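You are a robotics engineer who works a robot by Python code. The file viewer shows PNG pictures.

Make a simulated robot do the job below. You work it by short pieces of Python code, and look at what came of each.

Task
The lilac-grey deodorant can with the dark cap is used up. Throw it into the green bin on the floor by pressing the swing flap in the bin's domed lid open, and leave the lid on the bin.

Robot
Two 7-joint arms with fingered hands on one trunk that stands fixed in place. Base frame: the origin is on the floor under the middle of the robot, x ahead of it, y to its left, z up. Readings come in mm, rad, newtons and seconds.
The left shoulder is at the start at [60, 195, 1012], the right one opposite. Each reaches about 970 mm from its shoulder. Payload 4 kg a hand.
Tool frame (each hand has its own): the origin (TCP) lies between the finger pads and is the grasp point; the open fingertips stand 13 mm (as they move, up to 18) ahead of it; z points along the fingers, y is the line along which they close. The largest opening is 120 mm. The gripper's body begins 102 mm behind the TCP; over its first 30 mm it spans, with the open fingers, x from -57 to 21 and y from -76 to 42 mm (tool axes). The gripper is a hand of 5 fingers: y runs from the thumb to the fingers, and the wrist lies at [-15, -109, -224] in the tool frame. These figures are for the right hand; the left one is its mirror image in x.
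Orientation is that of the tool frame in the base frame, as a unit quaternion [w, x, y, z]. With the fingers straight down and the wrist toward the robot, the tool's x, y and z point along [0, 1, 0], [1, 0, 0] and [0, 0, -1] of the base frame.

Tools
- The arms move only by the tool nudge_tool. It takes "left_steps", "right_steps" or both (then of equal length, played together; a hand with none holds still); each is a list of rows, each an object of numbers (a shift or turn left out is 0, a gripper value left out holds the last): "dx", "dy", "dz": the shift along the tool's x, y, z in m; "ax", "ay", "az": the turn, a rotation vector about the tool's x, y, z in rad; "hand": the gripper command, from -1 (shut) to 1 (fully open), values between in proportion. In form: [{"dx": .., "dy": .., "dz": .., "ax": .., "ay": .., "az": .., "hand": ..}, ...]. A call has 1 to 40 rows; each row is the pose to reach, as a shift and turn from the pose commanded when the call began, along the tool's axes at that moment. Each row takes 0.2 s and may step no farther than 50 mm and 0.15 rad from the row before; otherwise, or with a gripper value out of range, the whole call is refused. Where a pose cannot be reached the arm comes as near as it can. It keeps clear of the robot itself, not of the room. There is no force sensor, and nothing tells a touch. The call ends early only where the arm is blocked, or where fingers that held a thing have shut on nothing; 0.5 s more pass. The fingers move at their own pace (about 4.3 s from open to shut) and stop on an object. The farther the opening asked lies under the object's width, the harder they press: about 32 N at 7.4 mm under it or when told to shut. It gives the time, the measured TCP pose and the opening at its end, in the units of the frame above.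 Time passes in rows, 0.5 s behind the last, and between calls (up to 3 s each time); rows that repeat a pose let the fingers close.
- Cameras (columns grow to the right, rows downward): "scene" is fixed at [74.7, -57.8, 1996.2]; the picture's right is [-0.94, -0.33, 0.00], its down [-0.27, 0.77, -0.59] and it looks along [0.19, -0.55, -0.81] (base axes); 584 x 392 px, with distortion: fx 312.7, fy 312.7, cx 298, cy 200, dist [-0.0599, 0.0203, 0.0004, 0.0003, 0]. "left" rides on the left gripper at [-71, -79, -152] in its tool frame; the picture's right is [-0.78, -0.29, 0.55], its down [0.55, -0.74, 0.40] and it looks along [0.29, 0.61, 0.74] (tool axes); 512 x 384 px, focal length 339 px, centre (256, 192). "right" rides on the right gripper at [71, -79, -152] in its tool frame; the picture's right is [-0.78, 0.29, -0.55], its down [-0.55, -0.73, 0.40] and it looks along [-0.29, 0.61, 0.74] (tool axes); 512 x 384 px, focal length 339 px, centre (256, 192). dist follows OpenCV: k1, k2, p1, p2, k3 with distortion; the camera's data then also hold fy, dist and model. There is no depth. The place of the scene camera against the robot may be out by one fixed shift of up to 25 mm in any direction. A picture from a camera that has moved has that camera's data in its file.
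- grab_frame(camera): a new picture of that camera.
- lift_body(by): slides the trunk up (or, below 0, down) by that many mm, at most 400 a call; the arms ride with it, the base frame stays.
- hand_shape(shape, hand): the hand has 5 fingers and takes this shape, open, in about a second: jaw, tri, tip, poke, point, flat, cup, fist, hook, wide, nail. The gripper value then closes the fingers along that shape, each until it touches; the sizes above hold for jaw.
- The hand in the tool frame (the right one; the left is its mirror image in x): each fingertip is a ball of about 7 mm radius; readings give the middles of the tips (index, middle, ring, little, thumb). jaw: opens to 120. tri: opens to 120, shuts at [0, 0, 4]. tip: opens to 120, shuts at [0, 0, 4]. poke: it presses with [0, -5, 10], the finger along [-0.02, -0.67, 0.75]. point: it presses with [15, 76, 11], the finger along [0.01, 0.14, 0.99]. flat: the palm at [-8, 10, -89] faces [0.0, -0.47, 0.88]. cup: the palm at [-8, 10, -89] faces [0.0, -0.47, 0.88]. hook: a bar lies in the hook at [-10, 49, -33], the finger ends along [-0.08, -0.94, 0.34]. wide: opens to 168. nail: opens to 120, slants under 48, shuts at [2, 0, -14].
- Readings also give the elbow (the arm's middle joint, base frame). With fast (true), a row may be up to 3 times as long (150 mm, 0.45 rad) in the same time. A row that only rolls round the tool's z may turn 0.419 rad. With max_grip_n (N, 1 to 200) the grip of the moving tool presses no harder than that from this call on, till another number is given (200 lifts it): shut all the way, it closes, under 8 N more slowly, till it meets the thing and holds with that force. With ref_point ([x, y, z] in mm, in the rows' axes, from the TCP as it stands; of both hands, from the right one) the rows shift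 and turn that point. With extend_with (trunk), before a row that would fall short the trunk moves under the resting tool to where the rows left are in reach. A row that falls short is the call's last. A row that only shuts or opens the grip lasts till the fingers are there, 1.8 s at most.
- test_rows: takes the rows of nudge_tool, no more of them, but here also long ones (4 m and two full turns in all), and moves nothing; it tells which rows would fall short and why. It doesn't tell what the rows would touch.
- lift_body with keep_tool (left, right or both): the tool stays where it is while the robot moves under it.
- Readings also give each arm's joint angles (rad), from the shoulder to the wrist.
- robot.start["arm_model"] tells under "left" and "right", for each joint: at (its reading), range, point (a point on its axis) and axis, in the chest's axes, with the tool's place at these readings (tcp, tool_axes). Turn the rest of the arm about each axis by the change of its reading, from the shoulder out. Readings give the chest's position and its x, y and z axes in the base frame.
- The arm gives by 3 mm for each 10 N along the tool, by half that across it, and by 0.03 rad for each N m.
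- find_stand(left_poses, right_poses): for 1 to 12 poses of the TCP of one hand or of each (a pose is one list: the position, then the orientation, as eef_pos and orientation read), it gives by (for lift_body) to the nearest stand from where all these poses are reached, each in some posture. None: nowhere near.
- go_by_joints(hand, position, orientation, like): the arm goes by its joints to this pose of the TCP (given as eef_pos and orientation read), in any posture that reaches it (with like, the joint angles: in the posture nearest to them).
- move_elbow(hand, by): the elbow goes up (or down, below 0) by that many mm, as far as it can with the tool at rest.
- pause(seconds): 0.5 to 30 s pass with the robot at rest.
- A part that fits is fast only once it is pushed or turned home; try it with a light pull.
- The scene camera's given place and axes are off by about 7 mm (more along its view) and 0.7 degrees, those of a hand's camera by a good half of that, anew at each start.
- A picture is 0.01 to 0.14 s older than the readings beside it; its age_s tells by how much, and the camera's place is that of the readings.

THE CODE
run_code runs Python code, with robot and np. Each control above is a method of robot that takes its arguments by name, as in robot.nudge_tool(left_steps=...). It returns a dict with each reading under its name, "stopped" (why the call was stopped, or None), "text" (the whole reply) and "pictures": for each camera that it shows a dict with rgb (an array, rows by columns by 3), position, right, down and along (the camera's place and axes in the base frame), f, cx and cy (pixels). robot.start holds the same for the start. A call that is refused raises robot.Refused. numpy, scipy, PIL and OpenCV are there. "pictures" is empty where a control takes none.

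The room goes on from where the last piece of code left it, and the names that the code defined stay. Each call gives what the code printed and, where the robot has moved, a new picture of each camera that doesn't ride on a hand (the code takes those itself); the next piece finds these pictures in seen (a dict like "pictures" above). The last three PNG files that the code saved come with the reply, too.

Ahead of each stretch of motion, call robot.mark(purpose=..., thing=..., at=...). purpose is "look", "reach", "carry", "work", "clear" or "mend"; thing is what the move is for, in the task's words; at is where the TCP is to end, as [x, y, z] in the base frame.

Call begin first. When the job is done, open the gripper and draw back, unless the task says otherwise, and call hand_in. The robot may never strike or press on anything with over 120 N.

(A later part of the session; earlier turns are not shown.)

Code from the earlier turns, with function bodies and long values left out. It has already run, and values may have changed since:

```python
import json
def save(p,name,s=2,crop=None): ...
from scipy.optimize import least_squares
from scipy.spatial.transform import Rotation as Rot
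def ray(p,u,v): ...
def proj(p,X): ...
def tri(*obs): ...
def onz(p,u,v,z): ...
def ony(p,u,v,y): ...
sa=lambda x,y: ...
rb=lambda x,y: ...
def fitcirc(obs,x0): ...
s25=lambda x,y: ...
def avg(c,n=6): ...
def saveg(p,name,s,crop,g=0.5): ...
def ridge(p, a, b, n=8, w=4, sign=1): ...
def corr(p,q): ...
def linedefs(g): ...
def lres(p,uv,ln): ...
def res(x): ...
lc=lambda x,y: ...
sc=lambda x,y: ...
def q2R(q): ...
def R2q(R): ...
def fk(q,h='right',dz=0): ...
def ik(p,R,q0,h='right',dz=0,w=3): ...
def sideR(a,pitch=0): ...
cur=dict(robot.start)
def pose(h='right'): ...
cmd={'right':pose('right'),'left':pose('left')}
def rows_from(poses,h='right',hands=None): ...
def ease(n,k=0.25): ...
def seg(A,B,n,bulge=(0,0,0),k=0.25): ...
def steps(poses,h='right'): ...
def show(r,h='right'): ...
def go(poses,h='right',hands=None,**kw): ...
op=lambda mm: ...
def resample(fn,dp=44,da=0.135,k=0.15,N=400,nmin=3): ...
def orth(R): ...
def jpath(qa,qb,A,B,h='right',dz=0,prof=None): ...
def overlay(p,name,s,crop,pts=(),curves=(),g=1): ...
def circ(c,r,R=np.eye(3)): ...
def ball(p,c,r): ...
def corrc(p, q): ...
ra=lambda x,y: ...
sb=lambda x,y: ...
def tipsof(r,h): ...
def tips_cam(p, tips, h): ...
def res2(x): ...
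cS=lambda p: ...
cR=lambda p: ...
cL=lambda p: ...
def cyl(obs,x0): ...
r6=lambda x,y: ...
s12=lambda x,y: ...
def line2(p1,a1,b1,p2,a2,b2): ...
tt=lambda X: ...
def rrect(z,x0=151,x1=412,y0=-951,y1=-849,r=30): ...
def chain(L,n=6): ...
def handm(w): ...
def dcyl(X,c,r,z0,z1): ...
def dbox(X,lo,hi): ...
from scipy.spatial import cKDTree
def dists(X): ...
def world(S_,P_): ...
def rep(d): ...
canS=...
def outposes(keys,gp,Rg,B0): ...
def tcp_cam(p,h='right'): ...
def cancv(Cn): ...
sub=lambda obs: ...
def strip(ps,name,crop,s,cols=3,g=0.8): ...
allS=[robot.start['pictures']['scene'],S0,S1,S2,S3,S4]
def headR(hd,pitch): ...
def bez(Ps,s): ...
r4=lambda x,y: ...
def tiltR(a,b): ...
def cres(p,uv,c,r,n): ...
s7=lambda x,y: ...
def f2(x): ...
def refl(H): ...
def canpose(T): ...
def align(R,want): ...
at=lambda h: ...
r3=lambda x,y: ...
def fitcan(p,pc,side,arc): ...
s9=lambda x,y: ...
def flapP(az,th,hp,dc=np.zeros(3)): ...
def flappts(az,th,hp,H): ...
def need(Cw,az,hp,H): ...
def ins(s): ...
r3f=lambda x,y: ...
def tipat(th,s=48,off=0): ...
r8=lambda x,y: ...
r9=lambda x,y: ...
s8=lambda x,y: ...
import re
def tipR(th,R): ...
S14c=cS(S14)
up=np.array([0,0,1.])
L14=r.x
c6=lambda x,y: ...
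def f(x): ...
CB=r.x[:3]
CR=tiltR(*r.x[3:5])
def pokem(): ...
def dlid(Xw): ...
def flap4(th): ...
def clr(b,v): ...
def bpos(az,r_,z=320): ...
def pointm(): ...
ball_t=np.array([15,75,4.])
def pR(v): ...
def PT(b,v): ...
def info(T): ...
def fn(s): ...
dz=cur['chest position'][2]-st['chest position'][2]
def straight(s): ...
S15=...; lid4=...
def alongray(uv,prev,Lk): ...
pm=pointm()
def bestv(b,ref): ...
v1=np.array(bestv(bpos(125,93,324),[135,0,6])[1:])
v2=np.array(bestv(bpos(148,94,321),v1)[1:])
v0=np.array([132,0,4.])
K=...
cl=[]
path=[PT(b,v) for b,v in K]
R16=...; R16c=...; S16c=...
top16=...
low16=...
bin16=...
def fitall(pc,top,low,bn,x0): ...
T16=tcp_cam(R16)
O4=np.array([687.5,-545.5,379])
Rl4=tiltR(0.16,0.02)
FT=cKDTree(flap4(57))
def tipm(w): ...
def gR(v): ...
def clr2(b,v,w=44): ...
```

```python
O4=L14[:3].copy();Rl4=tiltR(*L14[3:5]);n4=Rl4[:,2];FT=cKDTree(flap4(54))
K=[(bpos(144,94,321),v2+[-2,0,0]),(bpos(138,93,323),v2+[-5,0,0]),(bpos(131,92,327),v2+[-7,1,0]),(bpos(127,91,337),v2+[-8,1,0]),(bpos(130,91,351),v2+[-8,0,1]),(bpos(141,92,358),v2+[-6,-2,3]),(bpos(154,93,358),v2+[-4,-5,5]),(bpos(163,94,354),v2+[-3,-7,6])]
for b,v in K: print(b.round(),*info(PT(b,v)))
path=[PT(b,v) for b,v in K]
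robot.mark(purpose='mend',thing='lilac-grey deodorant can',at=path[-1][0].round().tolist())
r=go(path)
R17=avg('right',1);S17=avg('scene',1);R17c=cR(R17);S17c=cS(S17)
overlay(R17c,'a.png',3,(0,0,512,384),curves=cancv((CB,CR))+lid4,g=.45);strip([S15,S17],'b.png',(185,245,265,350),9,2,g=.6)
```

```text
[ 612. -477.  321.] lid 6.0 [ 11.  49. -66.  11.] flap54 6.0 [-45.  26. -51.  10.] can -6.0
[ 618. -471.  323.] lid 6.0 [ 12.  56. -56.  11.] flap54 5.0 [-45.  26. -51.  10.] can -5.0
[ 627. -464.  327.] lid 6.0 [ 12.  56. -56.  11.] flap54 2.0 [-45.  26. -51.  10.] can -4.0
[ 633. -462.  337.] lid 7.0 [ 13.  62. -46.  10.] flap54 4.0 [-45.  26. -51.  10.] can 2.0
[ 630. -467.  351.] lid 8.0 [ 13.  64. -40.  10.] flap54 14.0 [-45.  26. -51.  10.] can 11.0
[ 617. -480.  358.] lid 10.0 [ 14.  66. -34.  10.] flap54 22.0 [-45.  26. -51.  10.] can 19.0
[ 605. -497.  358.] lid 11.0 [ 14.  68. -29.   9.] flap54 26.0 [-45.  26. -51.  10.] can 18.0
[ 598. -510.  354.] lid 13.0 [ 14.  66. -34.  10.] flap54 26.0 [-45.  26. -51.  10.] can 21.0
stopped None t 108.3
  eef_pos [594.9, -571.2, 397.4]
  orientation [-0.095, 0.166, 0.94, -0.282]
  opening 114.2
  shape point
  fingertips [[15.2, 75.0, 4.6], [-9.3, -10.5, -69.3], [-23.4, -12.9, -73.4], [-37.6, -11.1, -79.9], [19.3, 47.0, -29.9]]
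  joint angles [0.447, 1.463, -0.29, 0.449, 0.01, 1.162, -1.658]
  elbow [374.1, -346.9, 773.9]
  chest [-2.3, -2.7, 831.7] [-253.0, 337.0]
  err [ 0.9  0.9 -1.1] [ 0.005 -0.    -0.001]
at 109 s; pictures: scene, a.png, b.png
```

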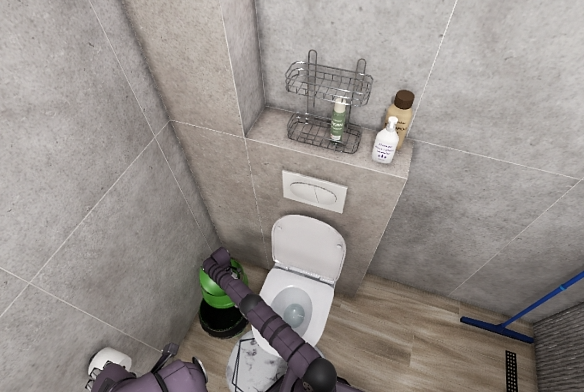

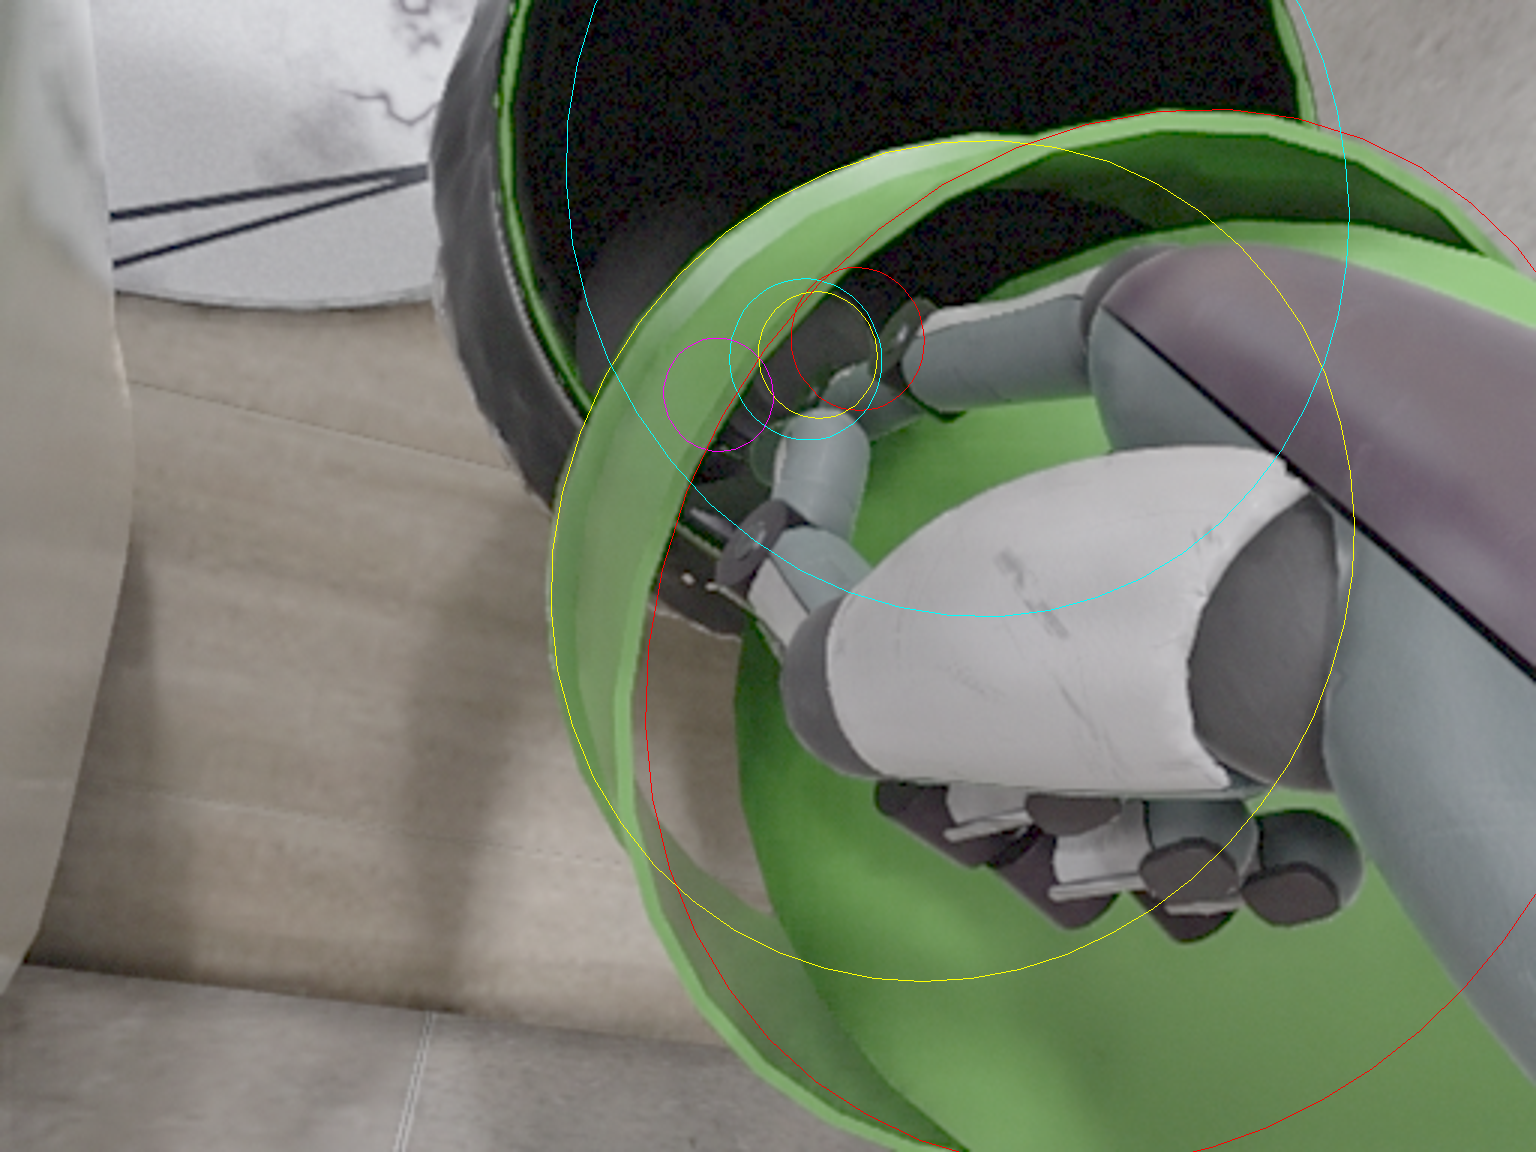

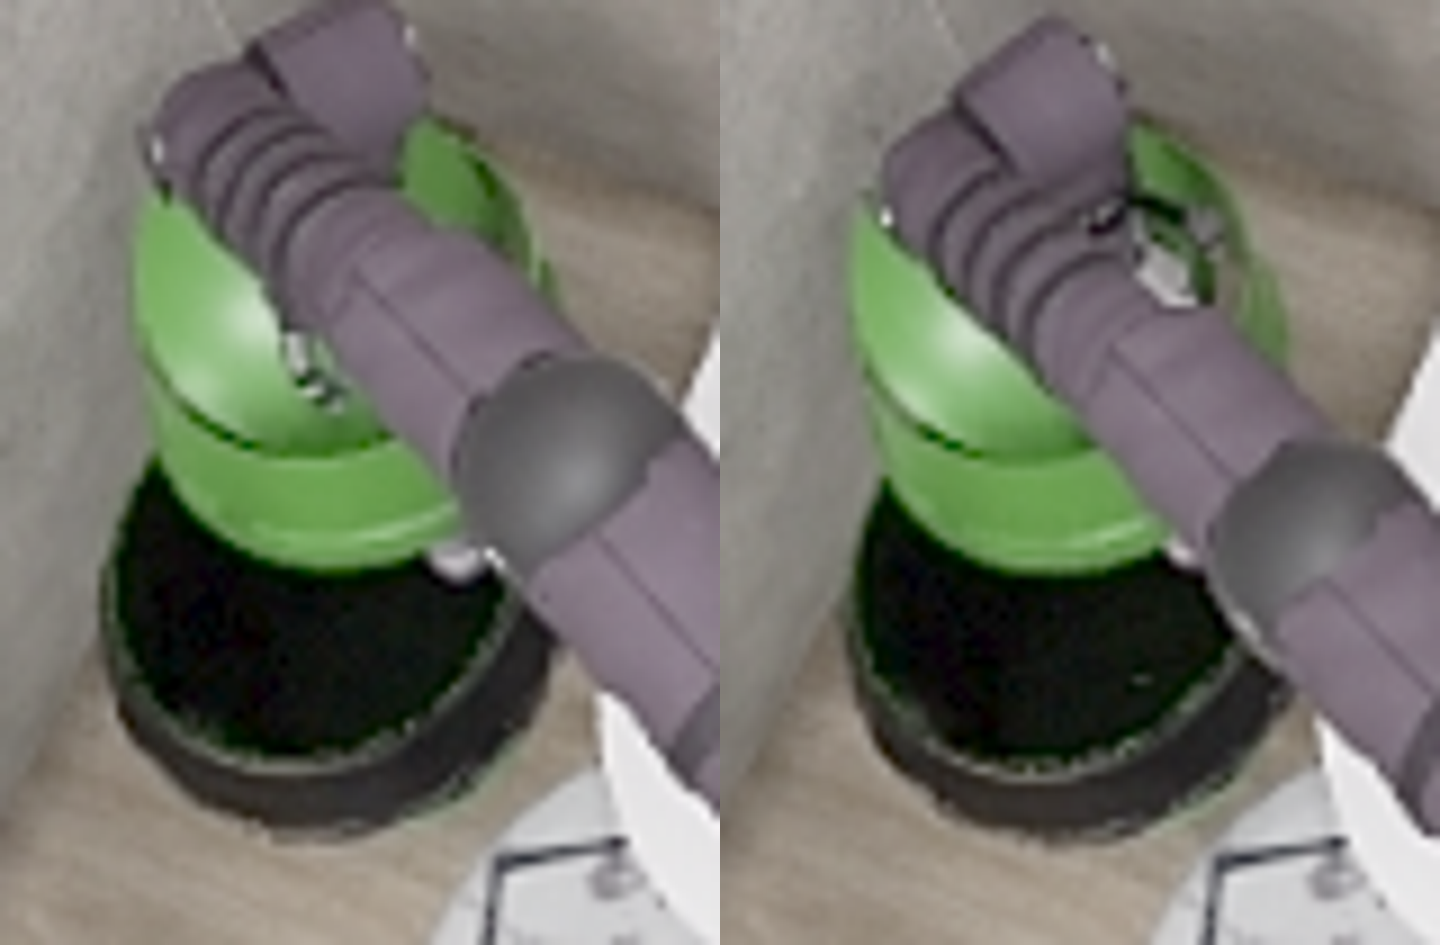

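```python
top17=[r3f(*u) for u in [(1480,247),(1380,175),(1285,140),(1165,131),(1045,155),(935,210),(835,290),(745,395),(680,510),(640,640),(633,760)]]
low17=[r3f(*u) for u in [(985,133),(880,150),(780,195),(690,270),(615,370),(562,480),(546,600),(560,720),(605,820)]]
bin17=[r3f(*u) for u in [(520,5),(507,130),(522,260),(570,385),(690,535),(718,552),(1280,10),(1305,100)]]
L17=fitall(R17c,top17,low17,bin17,[*O4,.13,.02,646,-414,281])
cap=onz(R17c,*r3f(820,365),332);print(cap)
O4=L17[:3].copy();Rl4=tiltR(*L17[3:5]);n4=Rl4[:,2];FT=cKDTree(flap4(55));L=Rl4.T@(cap-O4);print(np.degrees(np.arctan2(L[1],L[0])),np.hypot(*L[:2]),L[2])
CB=cap-[0,0,168];CR=np.eye(3)
capT=cKDTree(world(np.vstack([canS,[(r_*np.cos(t),r_*np.sin(t),169,0) for r_ in (5,11) for t in np.linspace(0,6.28,12)]]),(CB,CR))[:,:3])
def bestv(b,ref):
    c=[(min(*clr(b,(hd,a1,a2)),8)-0.04*np.abs(np.array([hd,a1,a2])-ref).sum(),hd,a1,a2) for hd in range(118,176,4) for a1 in range(-21,22,3) for a2 in range(-15,22,3)]
    return max(c)
v=v2+[-3,-7,6];VV={}
for az,z in [(165,322),(145,322),(125,325),(112,326)]:
    b=bpos(az,95,z);c=bestv(b,v);v=np.array(c[1:]);VV[az]=v;print(az,b.round(),v,*info(PT(b,v)))
overlay(R17c,'a.png',8,(200,60,350,200),curves=cancv((CB,CR)),g=.35)
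```

```text
[ 687.314 -546.762  379.321    0.17     0.025  642.399 -414.767  285.924] [-1.8 -0.8  0.2  0.8  1.   0.4 -0.3 -0.4 -0.1  0.2  0.1  2.4  1.4  0.2 -1.5 -2.3 -0.7 -0.6  0.8  1.6  1.8 -0.4 -1.  -0.8  1.4  0.7  1.3 -0.3  2.5]
[ 606.  -485.4  332. ]
146.82162967321855 95.56860171797253 -59.01881696683511
165 [ 594. -512.  322.] [174  -9   6] lid 8.0 [ 21.  19. -34.  10.] flap54 7.0 [-45.  26. -51.  10.] can -2.0
145 [ 608. -481.  322.] [170  15  -6] lid 7.0 [ 15.  -4. -52.  12.] flap54 7.0 [-45.  26. -51.  10.] can -6.0
125 [ 631. -458.  325.] [154  15 -12] lid 6.0 [ 13. -10. -57.  13.] flap54 6.0 [-45.  26. -51.  10.] can 11.0
112 [ 650. -448.  326.] [142  12 -15] lid 4.0 [ 13. -10. -57.  13.] flap54 4.0 [-45.  26. -51.  10.] can 21.0
at 109 s; pictures: a.png
```

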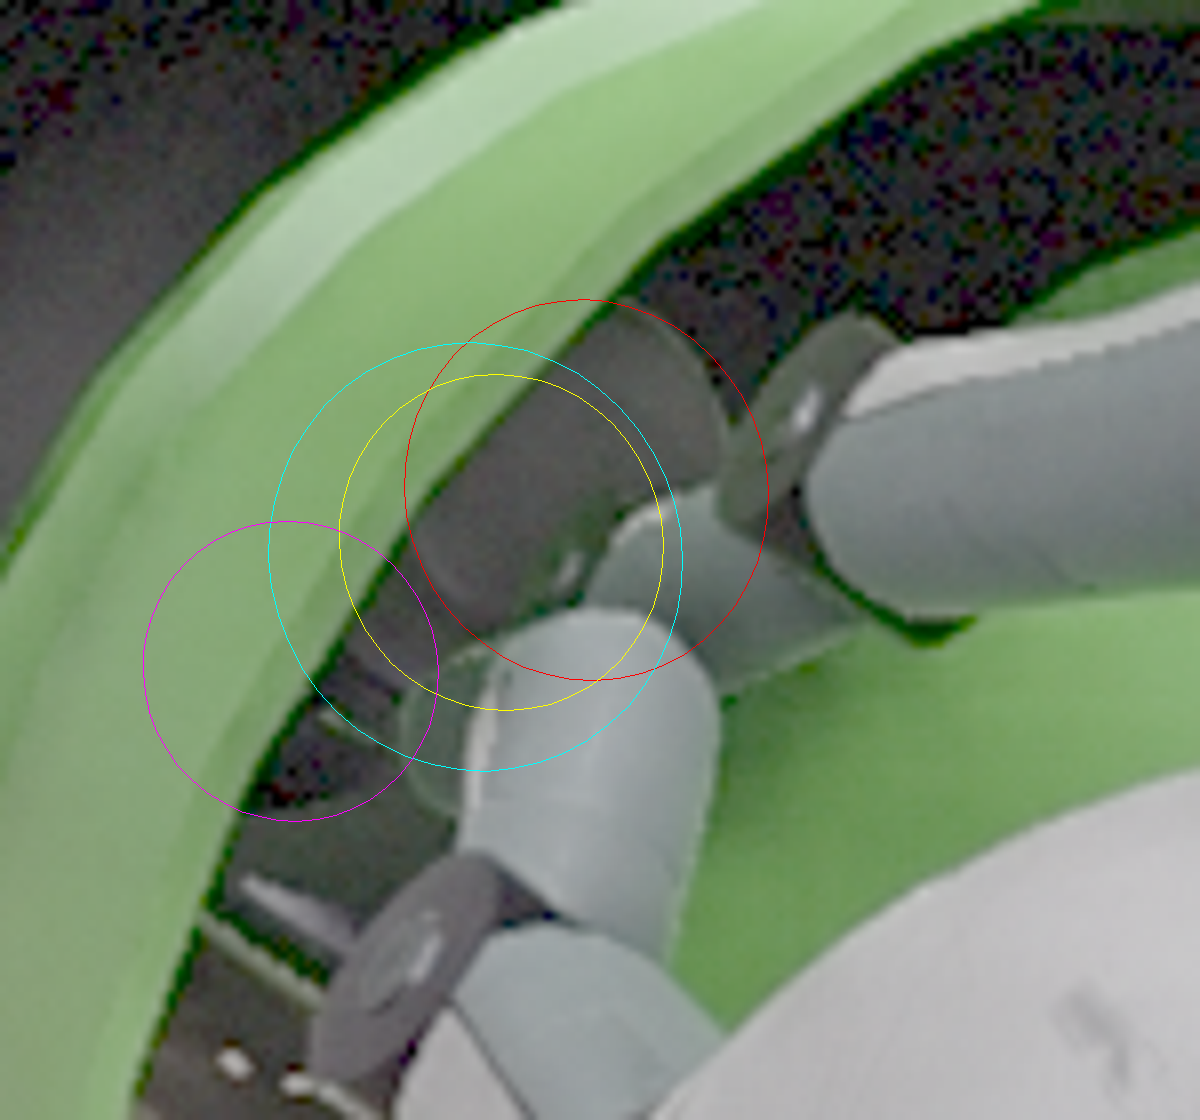

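```python
CB=np.array([604.5,-484,164.]);capT=cKDTree(world(np.vstack([canS,[(r_*np.cos(t),r_*np.sin(t),169,0) for r_ in (5,11) for t in np.linspace(0,6.28,12)]]),(CB,CR))[:,:3])
def bestv(b,ref):
    c=[(min(*clr(b,(hd,a1,a2)),6)-0.07*np.abs(np.array([hd,a1,a2])-ref).sum(),hd,a1,a2) for hd in range(130,176,4) for a1 in range(-21,22,3) for a2 in range(-15,22,3)]
    return np.array(max(c)[1:],float)
vn=v2+[-3,-7,6];va=bestv(bpos(167,99,322),vn);vb=bestv(bpos(143,99,322),va);vc=bestv(bpos(120,98,324),vb);print(vn,va,vb,vc)
K=[(bpos(166,97,347),vn+(va-vn)*.4),(bpos(167,99,335),vn+(va-vn)*.8),(bpos(166,99,324),va)]
for az in (161,155,149,143,137,131,125,120):
    K.append((bpos(az,np.interp(az,[120,143],[98,99]),np.interp(az,[120,143],[324,322])),np.array([np.interp(az,[120,143,167],[vc[i],vb[i],va[i]]) for i in range(3)])))
cl=[]
for b,v in K: i=info(PT(b,v));cl.append(i[1]);print(b.round(),*i)
path=[PT(b,v) for b,v in K]
if min(cl)>=3:
  t=robot.test_rows(right_steps=rows_from(path))['text'];print(t)
  if t.startswith('every row'):
    robot.mark(purpose='mend',thing='lilac-grey deodorant can',at=path[-1][0].round().tolist())
    r=go(path)
    R18=avg('right',1);S18=avg('scene',1);R18c=cR(R18);S18c=cS(S18)
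    lid5=[circ(O4,114.5,Rl4),circ(O4-n4*106,132.5,Rl4),circ(L17[5:8],126)]
    overlay(R18c,'a.png',3,(0,0,512,384),curves=lid5,g=.45);strip([S17,S18],'b.png',(185,245,265,350),9,2,g=.6)
```

```text
[159 -10   9] [174.  -9.   9.] [166.   9.   0.] [146.  12.  -9.]
[ 592. -517.  347.] lid 8.0 [ 19.  47. -30.   8.] flap54 22.0 [-45.  26. -51.  10.] can 16.0
[ 590. -516.  335.] lid 6.0 [ 20.  36. -31.   9.] flap54 14.0 [-45.  26. -51.  10.] can 10.0
[ 590. -513.  324.] lid 7.0 [ 21.  19. -34.  10.] flap54 7.0 [-45.  26. -51.  10.] can 2.0
[ 592. -504.  322.] lid 5.0 [ 21.  19. -34.  10.] flap54 8.0 [-45.  26. -51.  10.] can -6.0
[ 596. -494.  322.] lid 5.0 [ 12.  56. -56.  11.] flap54 8.0 [-45.  26. -51.  10.] can -7.0
[ 601. -485.  322.] lid 5.0 [ 12.  56. -56.  11.] flap54 8.0 [-45.  26. -51.  10.] can -5.0
[ 607. -476.  322.] lid 5.0 [ 12.  56. -56.  11.] flap54 6.0 [-45.  26. -51.  10.] can -5.0
[ 614. -469.  323.] lid 4.0 [ 12.  56. -56.  11.] flap54 6.0 [-45.  26. -51.  10.] can -6.0
[ 621. -462.  323.] lid 4.0 [ 11.  49. -66.  11.] flap54 6.0 [-45.  26. -51.  10.] can 4.0
[ 629. -455.  324.] lid 4.0 [ 11.  49. -66.  11.] flap54 6.0 [-45.  26. -51.  10.] can 13.0
[ 637. -451.  324.] lid 4.0 [ 15.  -4. -52.  12.] flap54 5.0 [-45.  26. -51.  10.] can 19.0
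right hand would fall short: row 2, 3, 4, 5, 6, 7, 8 (row 2: the arm is stretched; short by 12.0 mm and 0.087 rad; another posture of the arm reaches the last pose; with extend_with the robot looks for a place from which the rows are in reach)
right fingertips at the last pose, as now bent (base frame): [[636.0, -452.0, 323.0], [612.0, -528.0, 406.0], [623.0, -537.0, 412.0], [636.0, -543.0, 418.0], [618.0, -470.0, 360.0]]
at 112 s; pictures: scene
```

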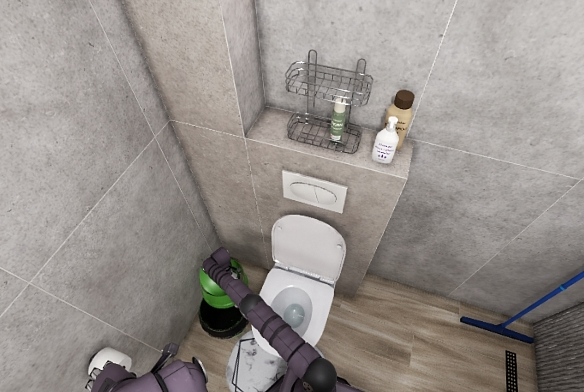

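```python
q=np.array(cur['right_joint angles']);es=[]
for T in path: q,e=ik(*T,q,dz=dz-140);es.append((round(e,1),round(q[3],2)))
print(es)
if max(e for e,_ in es)<1.5:
  r=robot.lift_body(by=-140,keep_tool='right');cur.update(r);show(r);print(cmd['right'][0])
  t=robot.test_rows(right_steps=rows_from(path))['text'];print(t)
  tip_cmd=np.array(json.loads(re.search(r'\[\[.*\]\]',t).group(0))[0]);dlt=tip_cmd-K[-1][0];print(dlt)
  if np.linalg.norm(dlt)>2: cmd['right']=(cmd['right'][0]+dlt,cmd['right'][1])
  if t.startswith('every row') and np.linalg.norm(dlt)<7:
    robot.mark(purpose='mend',thing='lilac-grey deodorant can',at=path[-1][0].round().tolist())
    r=go(path)
    R18=avg('right',1);S18=avg('scene',1);R18c=cR(R18);S18c=cS(S18)
    lid5=[circ(O4,114.5,Rl4),circ(O4-n4*106,132.5,Rl4),circ(L17[5:8],126)]
    overlay(R18c,'a.png',3,(0,0,512,384),curves=lid5,g=.45);strip([S17,S18],'b.png',(185,245,265,350),9,2,g=.6)
```

```text
[(np.float64(0.1), np.float64(0.71)), (np.float64(0.0), np.float64(0.63)), (np.float64(0.0), np.float64(0.59)), (np.float64(0.0), np.float64(0.6)), (np.float64(0.0), np.float64(0.6)), (np.float64(0.0), np.float64(0.58)), (np.float64(0.0), np.float64(0.54)), (np.float64(0.0), np.float64(0.68)), (np.float64(0.0), np.float64(0.78)), (np.float64(0.0), np.float64(0.85)), (np.float64(0.0), np.float64(0.91))]
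stopped None t 117.7
  eef_pos [594.4, -573.6, 396.8]
  orientation [-0.096, 0.165, 0.94, -0.284]
  opening 114.2
  shape point
  fingertips [[15.2, 75.0, 4.6], [-9.3, -10.5, -69.3], [-23.4, -12.9, -73.4], [-37.6, -11.1, -79.9], [19.3, 47.0, -29.9]]
  joint angles [0.297, 1.14, -0.419, 0.759, 0.101, 1.211, -1.684]
  elbow [375.2, -339.6, 759.9]
  chest [-1.9, -2.8, 694.0] [-113.0, 477.0]
[ 594.0221528  -572.10767018  398.46152909]
every row is in reach
right fingertips at the last pose, as now bent (base frame): [[636.0, -452.0, 322.0], [613.0, -528.0, 406.0], [623.0, -537.0, 411.0], [636.0, -543.0, 417.0], [619.0, -470.0, 360.0]]
[-0.72717322 -0.95491664 -2.        ]
stopped None t 120.6
  eef_pos [608.4, -520.0, 338.2]
  orientation [-0.014, 0.291, 0.955, -0.062]
  opening 0.0
  shape point
  fingertips [[15.2, 75.0, 4.6], [-9.3, -10.5, -69.3], [-22.9, -14.4, -75.1], [-37.6, -11.1, -79.9], [19.3, 47.0, -29.9]]
  joint angles [0.518, 1.07, -0.147, 0.887, 0.412, 1.028, -1.794]
  elbow [343.0, -399.1, 760.8]
  chest [-2.0, -3.0, 694.0] [-113.0, 477.0]
  err [0.8 0.6 0.9] [-0.002  0.005  0.004]
at 121 s; pictures: scene, a.png, b.png
```

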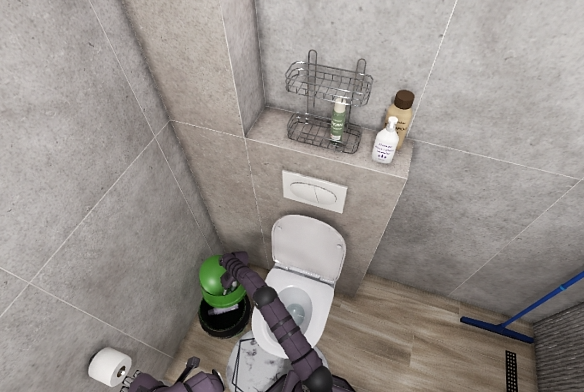

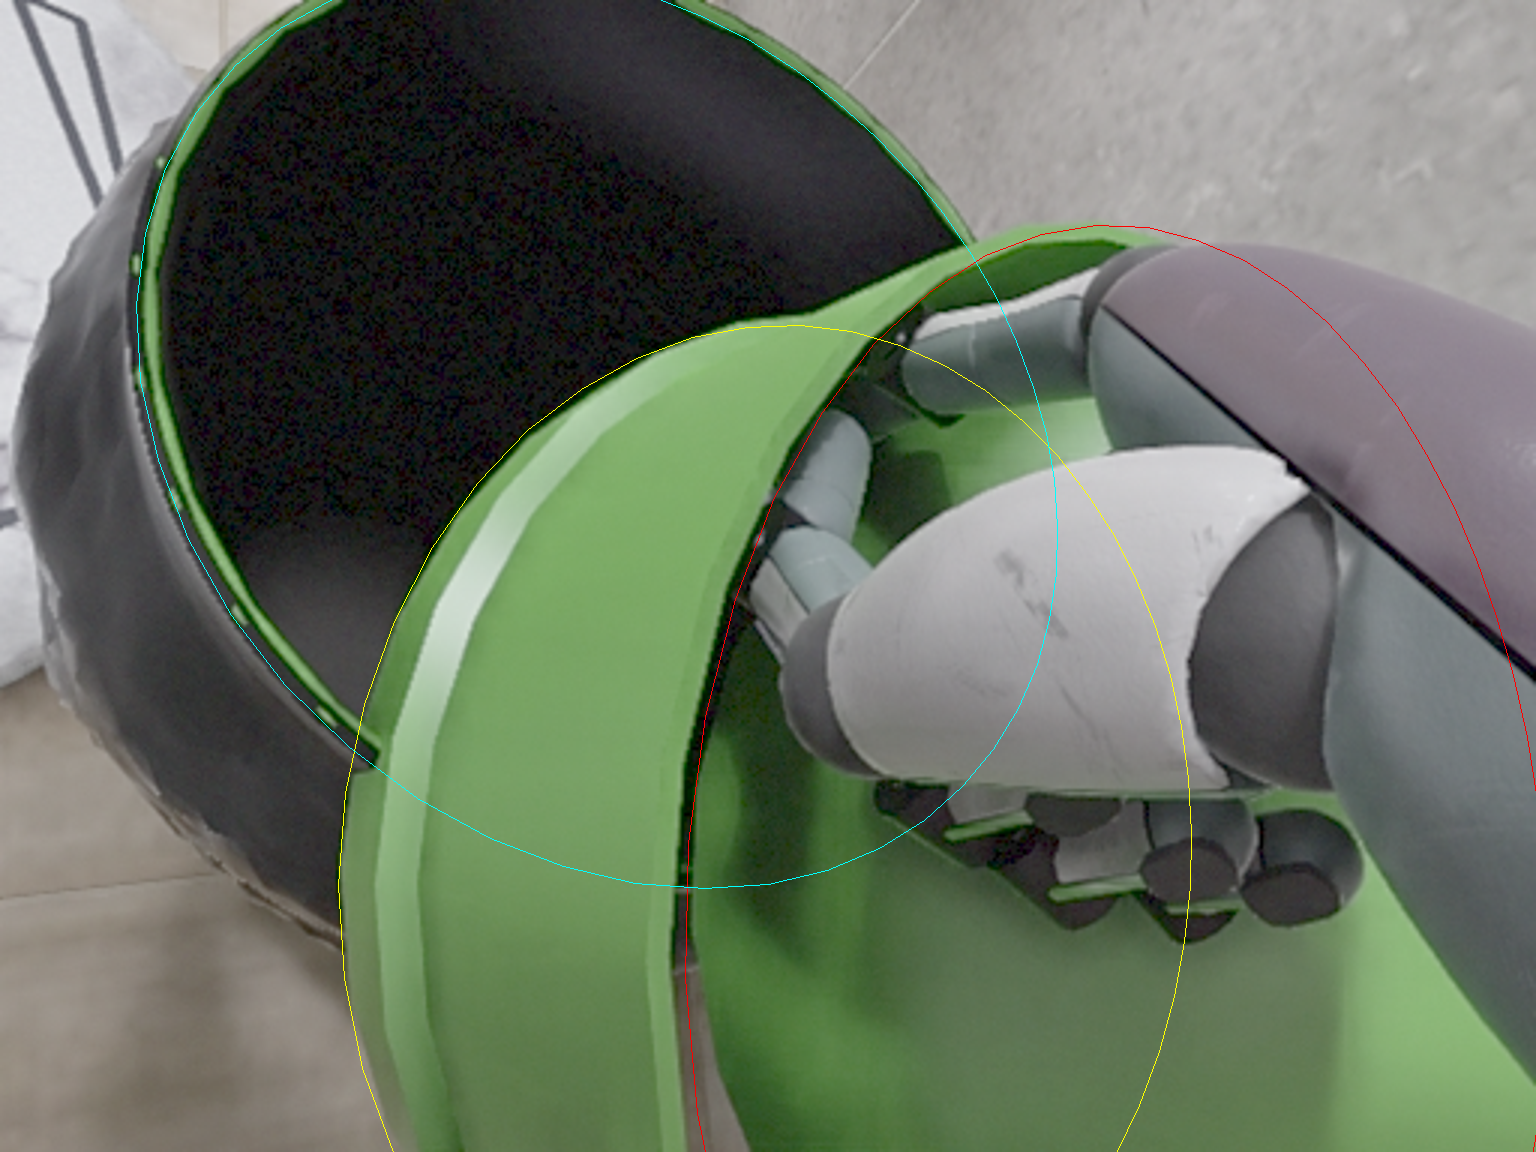

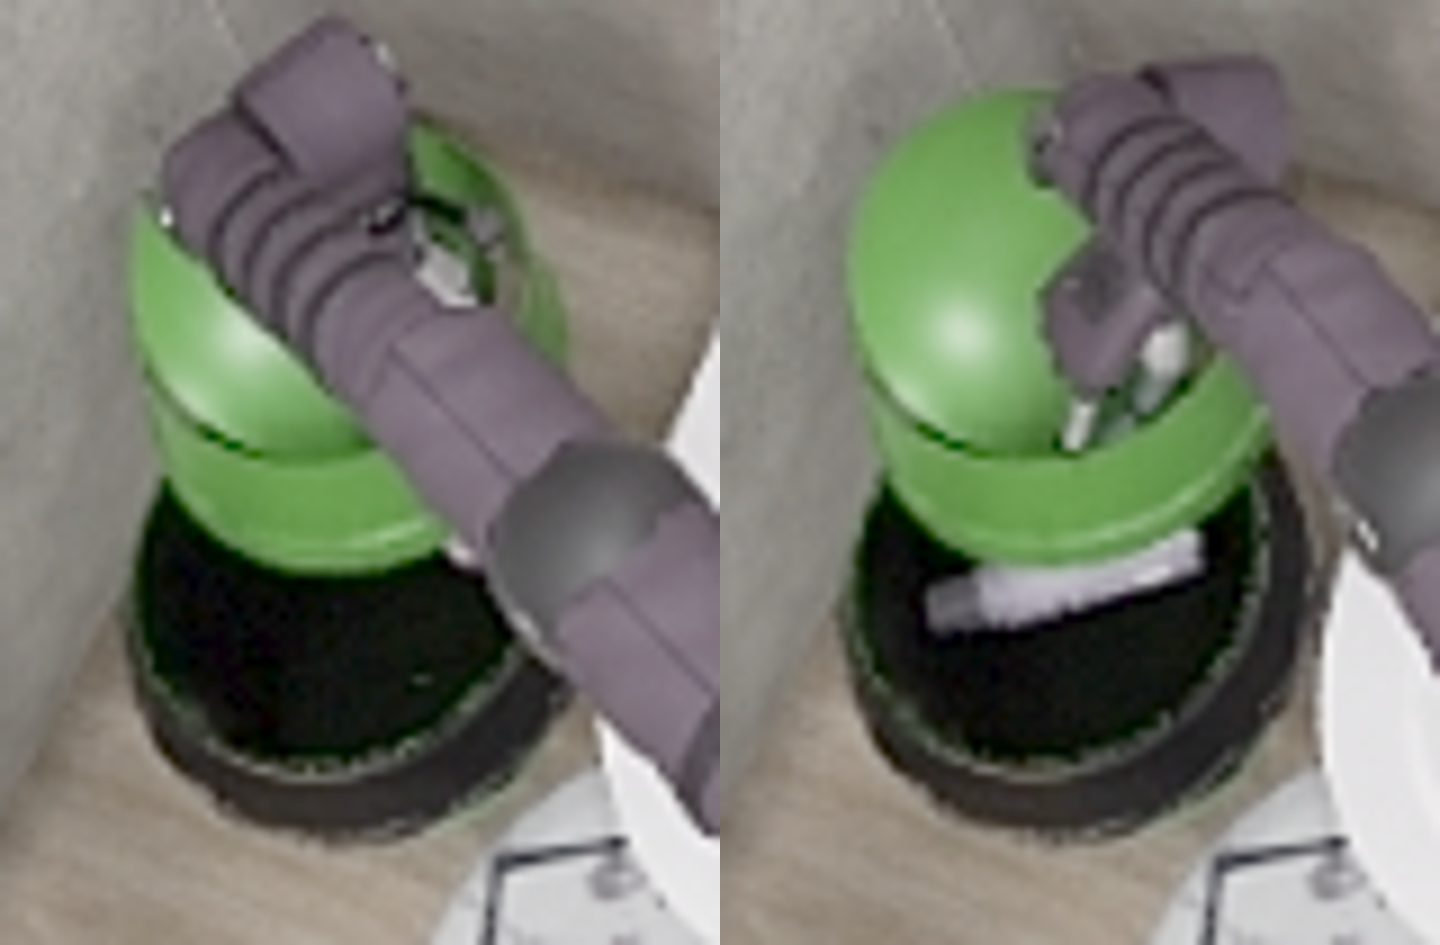

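```python
A=cmd['right'];inw=np.array([.5,-.87,0])
pe=np.array([560,-400,590.])
ctrl=[A[0],A[0]+n4*130+inw*8,A[0]+n4*190+inw*5,pe]
Re=pR((135,0,-4));rv=Rot.from_matrix(A[1].T@Re).as_rotvec()
path=resample(lambda s:(bez(ctrl,s),A[1]@Rot.from_rotvec(rv*s*s).as_matrix()),dp=30,k=0.3)
cl=[dlid(world(pm,T)).min().round() for T in path];print(cl)
if min(cl)>=3:
    robot.mark(purpose='clear',thing='swing flap',at=pe.tolist())
    r=go(path)
    r=robot.hand_shape(shape='jaw',hand='right');cur.update(r);show(r)
    R19=avg('right',1);S19=avg('scene',1);R19c=cR(R19);S19c=cS(S19)
    overlay(R19c,'a.png',3,(0,0,512,384),curves=lid5,g=.55);strip([allS[0],S19],'b.png',(185,245,265,350),9,2,g=.6);strip([allS[0],S19],'c.png',(270,35,430,185),4.5,2,g=1)
```

```text
[np.float64(4.0), np.float64(4.0), np.float64(5.0), np.float64(7.0), np.float64(13.0), np.float64(29.0), np.float64(52.0), np.float64(75.0), np.float64(95.0), np.float64(114.0), np.float64(133.0), np.float64(152.0), np.float64(167.0), np.float64(178.0), np.float64(184.0), np.float64(187.0)]
stopped None t 124.6
  eef_pos [561.2, -401.0, 588.7]
  orientation [-0.045, 0.379, 0.908, -0.169]
  opening 114.4
  shape point
  fingertips [[15.2, 75.0, 4.6], [-9.3, -10.5, -69.3], [-22.9, -14.4, -75.1], [-37.6, -11.1, -79.9], [19.3, 47.0, -29.9]]
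  joint angles [-0.176, 0.459, -0.501, 1.545, 0.141, 0.918, -1.159]
  elbow [245.4, -284.7, 979.1]
  chest [-1.3, -1.8, 692.3] [-113.0, 477.0]
  err [ 1.2 -1.  -1.3] [-0.008  0.012  0.003]
stopped None t 125.5
  eef_pos [563.7, -400.5, 591.9]
  orientation [-0.043, 0.379, 0.909, -0.166]
  opening 106.2
  shape jaw
  fingertips [[5.8, 67.2, 4.6], [-11.4, 56.9, 3.9], [-27.1, 62.9, 0.9], [-44.4, 58.2, -12.2], [0.6, -63.6, 2.7]]
  joint angles [-0.175, 0.454, -0.499, 1.543, 0.147, 0.918, -1.164]
  elbow [246.3, -286.2, 978.9]
  chest [-1.6, -1.8, 692.5] [-113.0, 477.0]
at 126 s; pictures: scene, a.png, b.png, c.png
```

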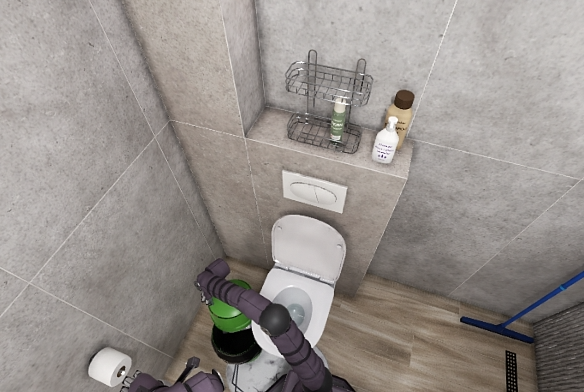

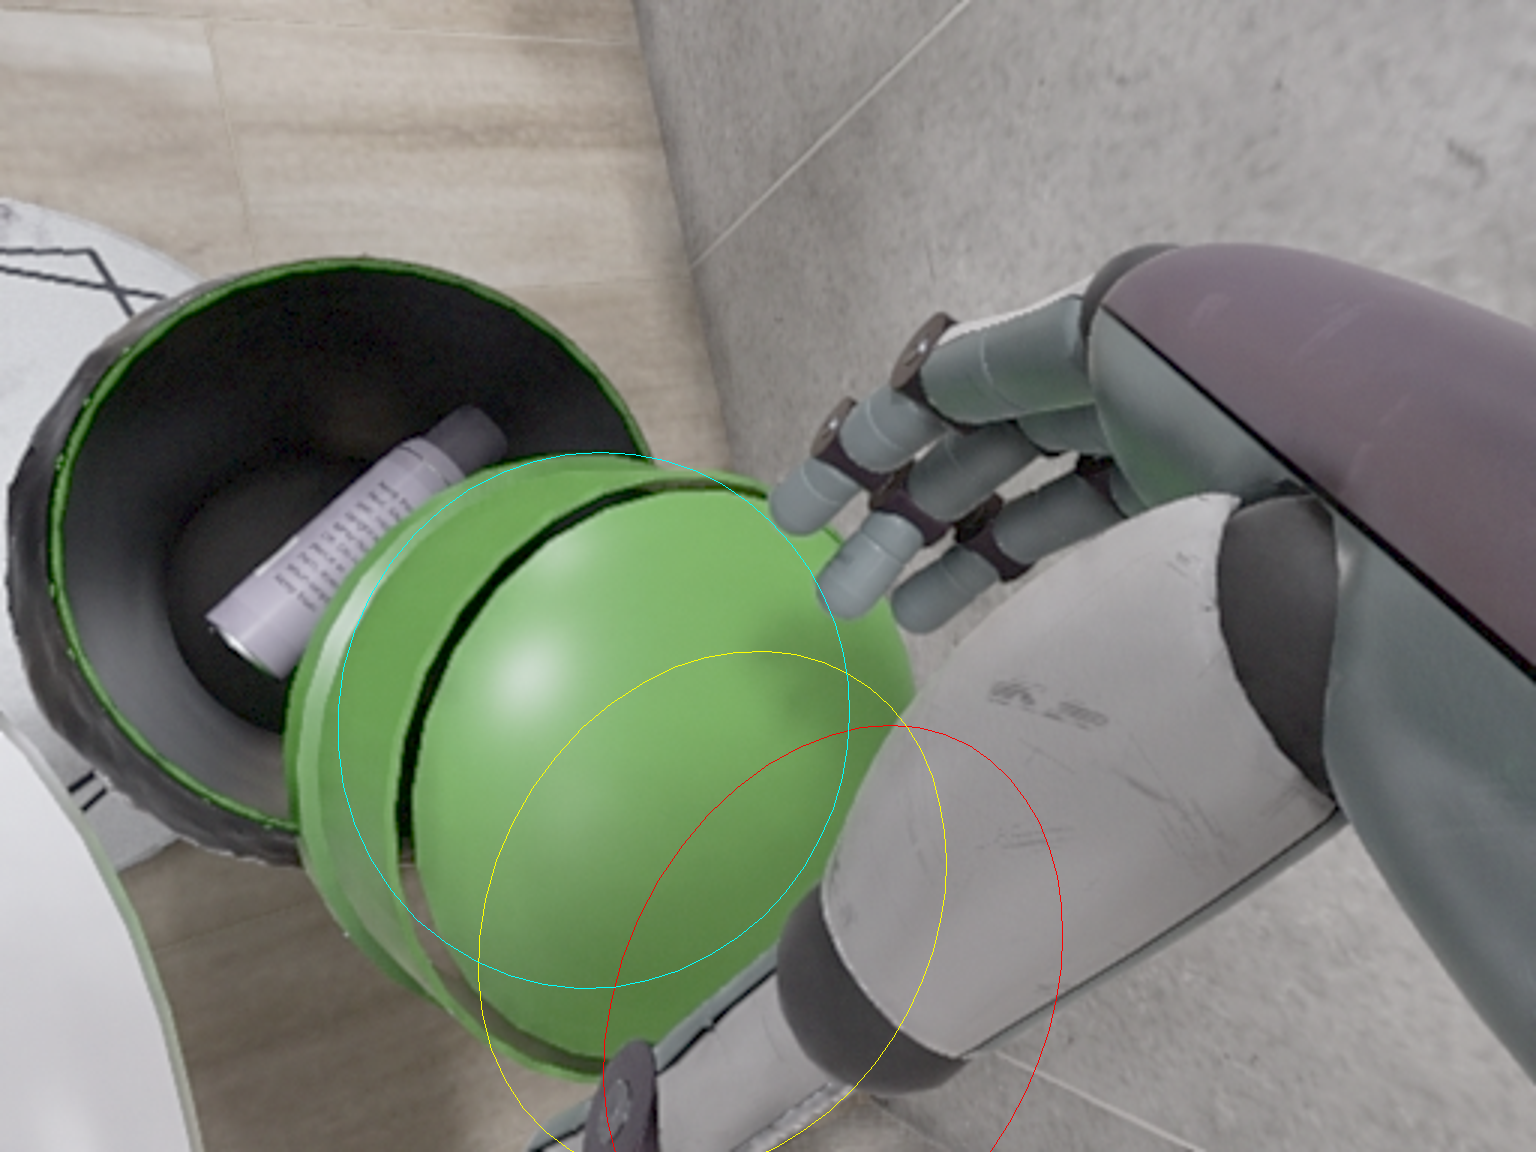

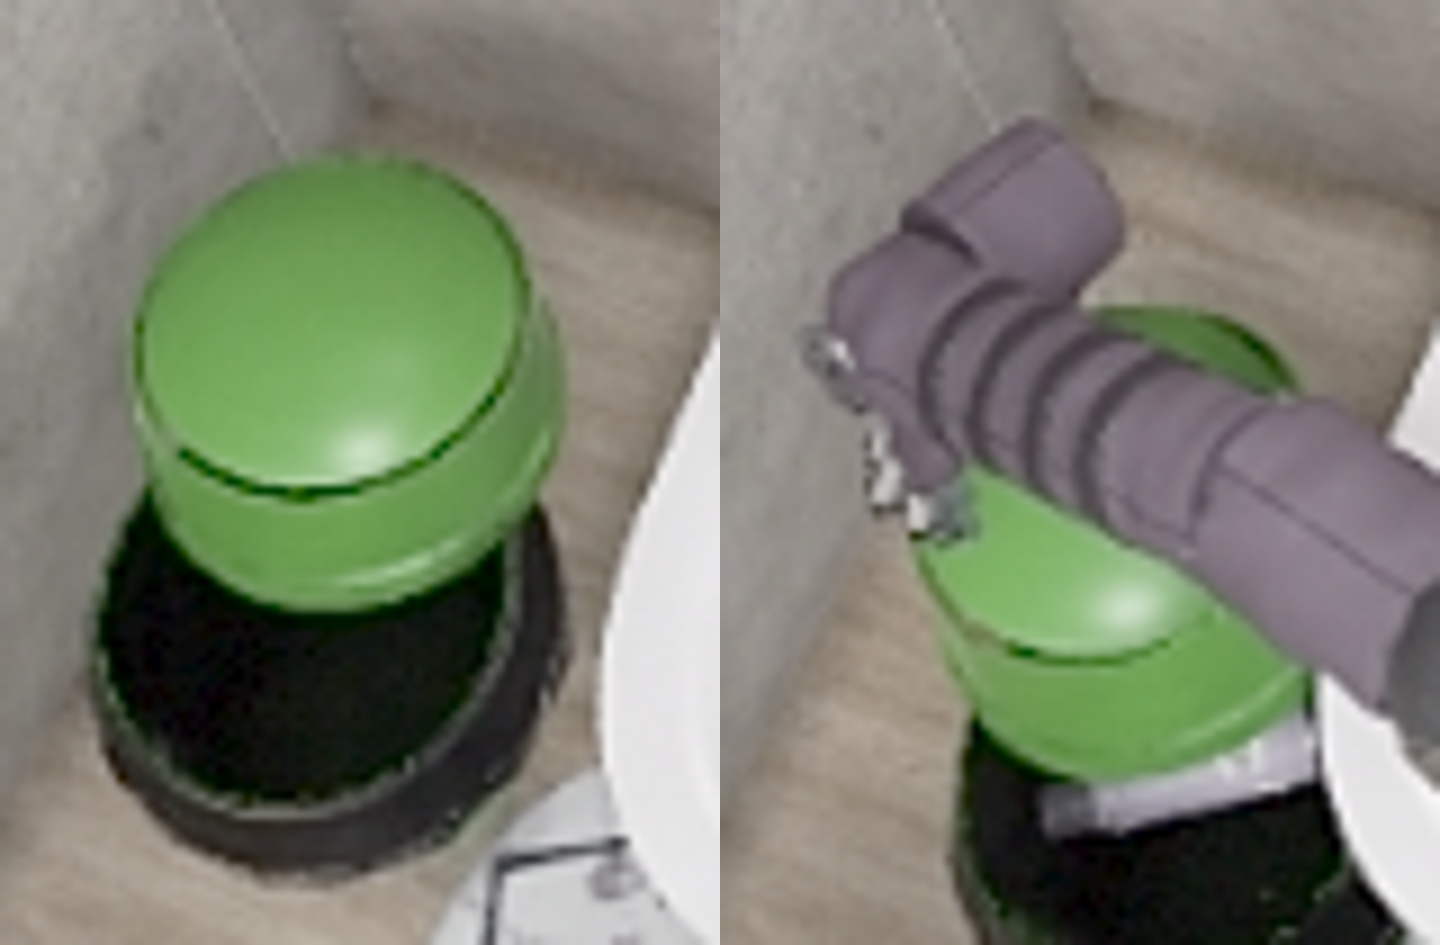

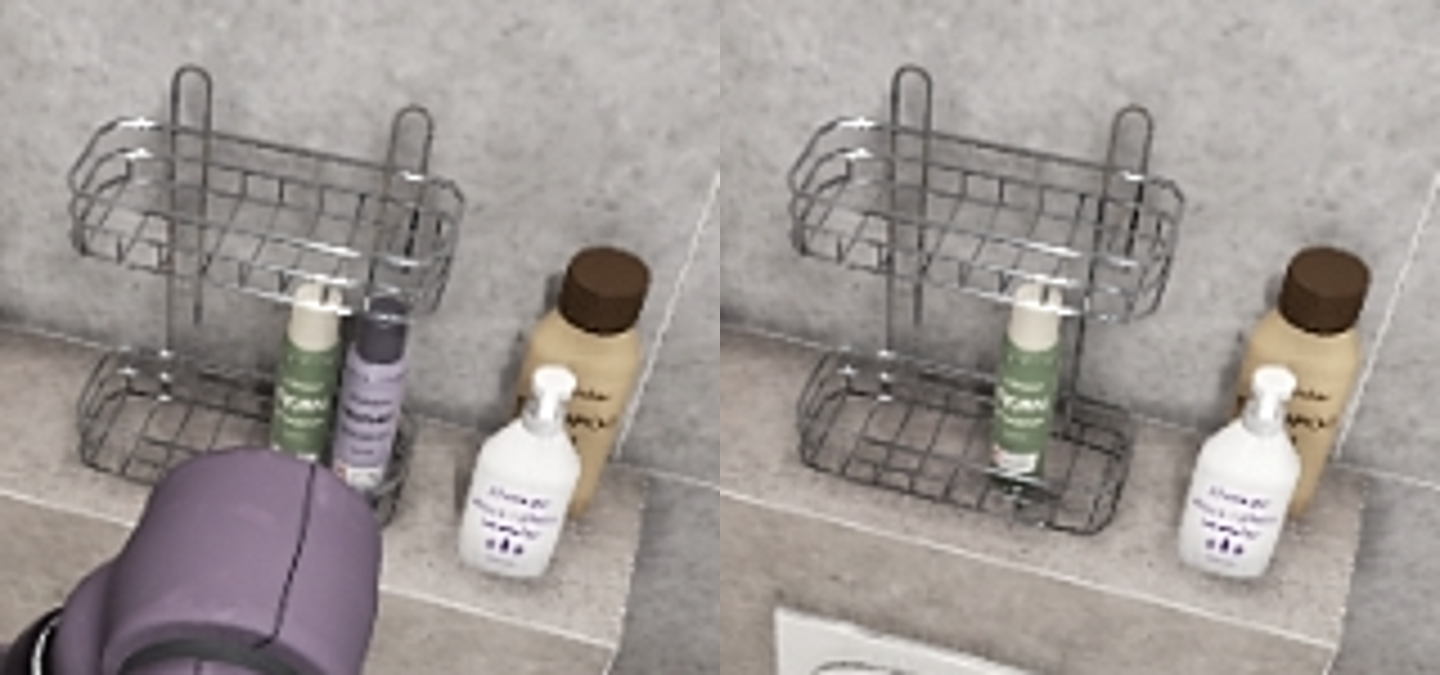

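```python
R20=avg('right',1);S20=avg('scene',1);L20=avg('left',1);R20c=cR(R20);S20c=cS(S20);L20c=cL(L20)
overlay(R20c,'a.png',3,(0,0,512,384),curves=lid5,g=.55);strip([S19,S20],'b.png',(185,255,285,380),7,2,g=.6);saveg(L20,'c.png',2.5,(0,0,512,384),.6)
```

```text
at 129 s; pictures: a.png, b.png, c.png
```

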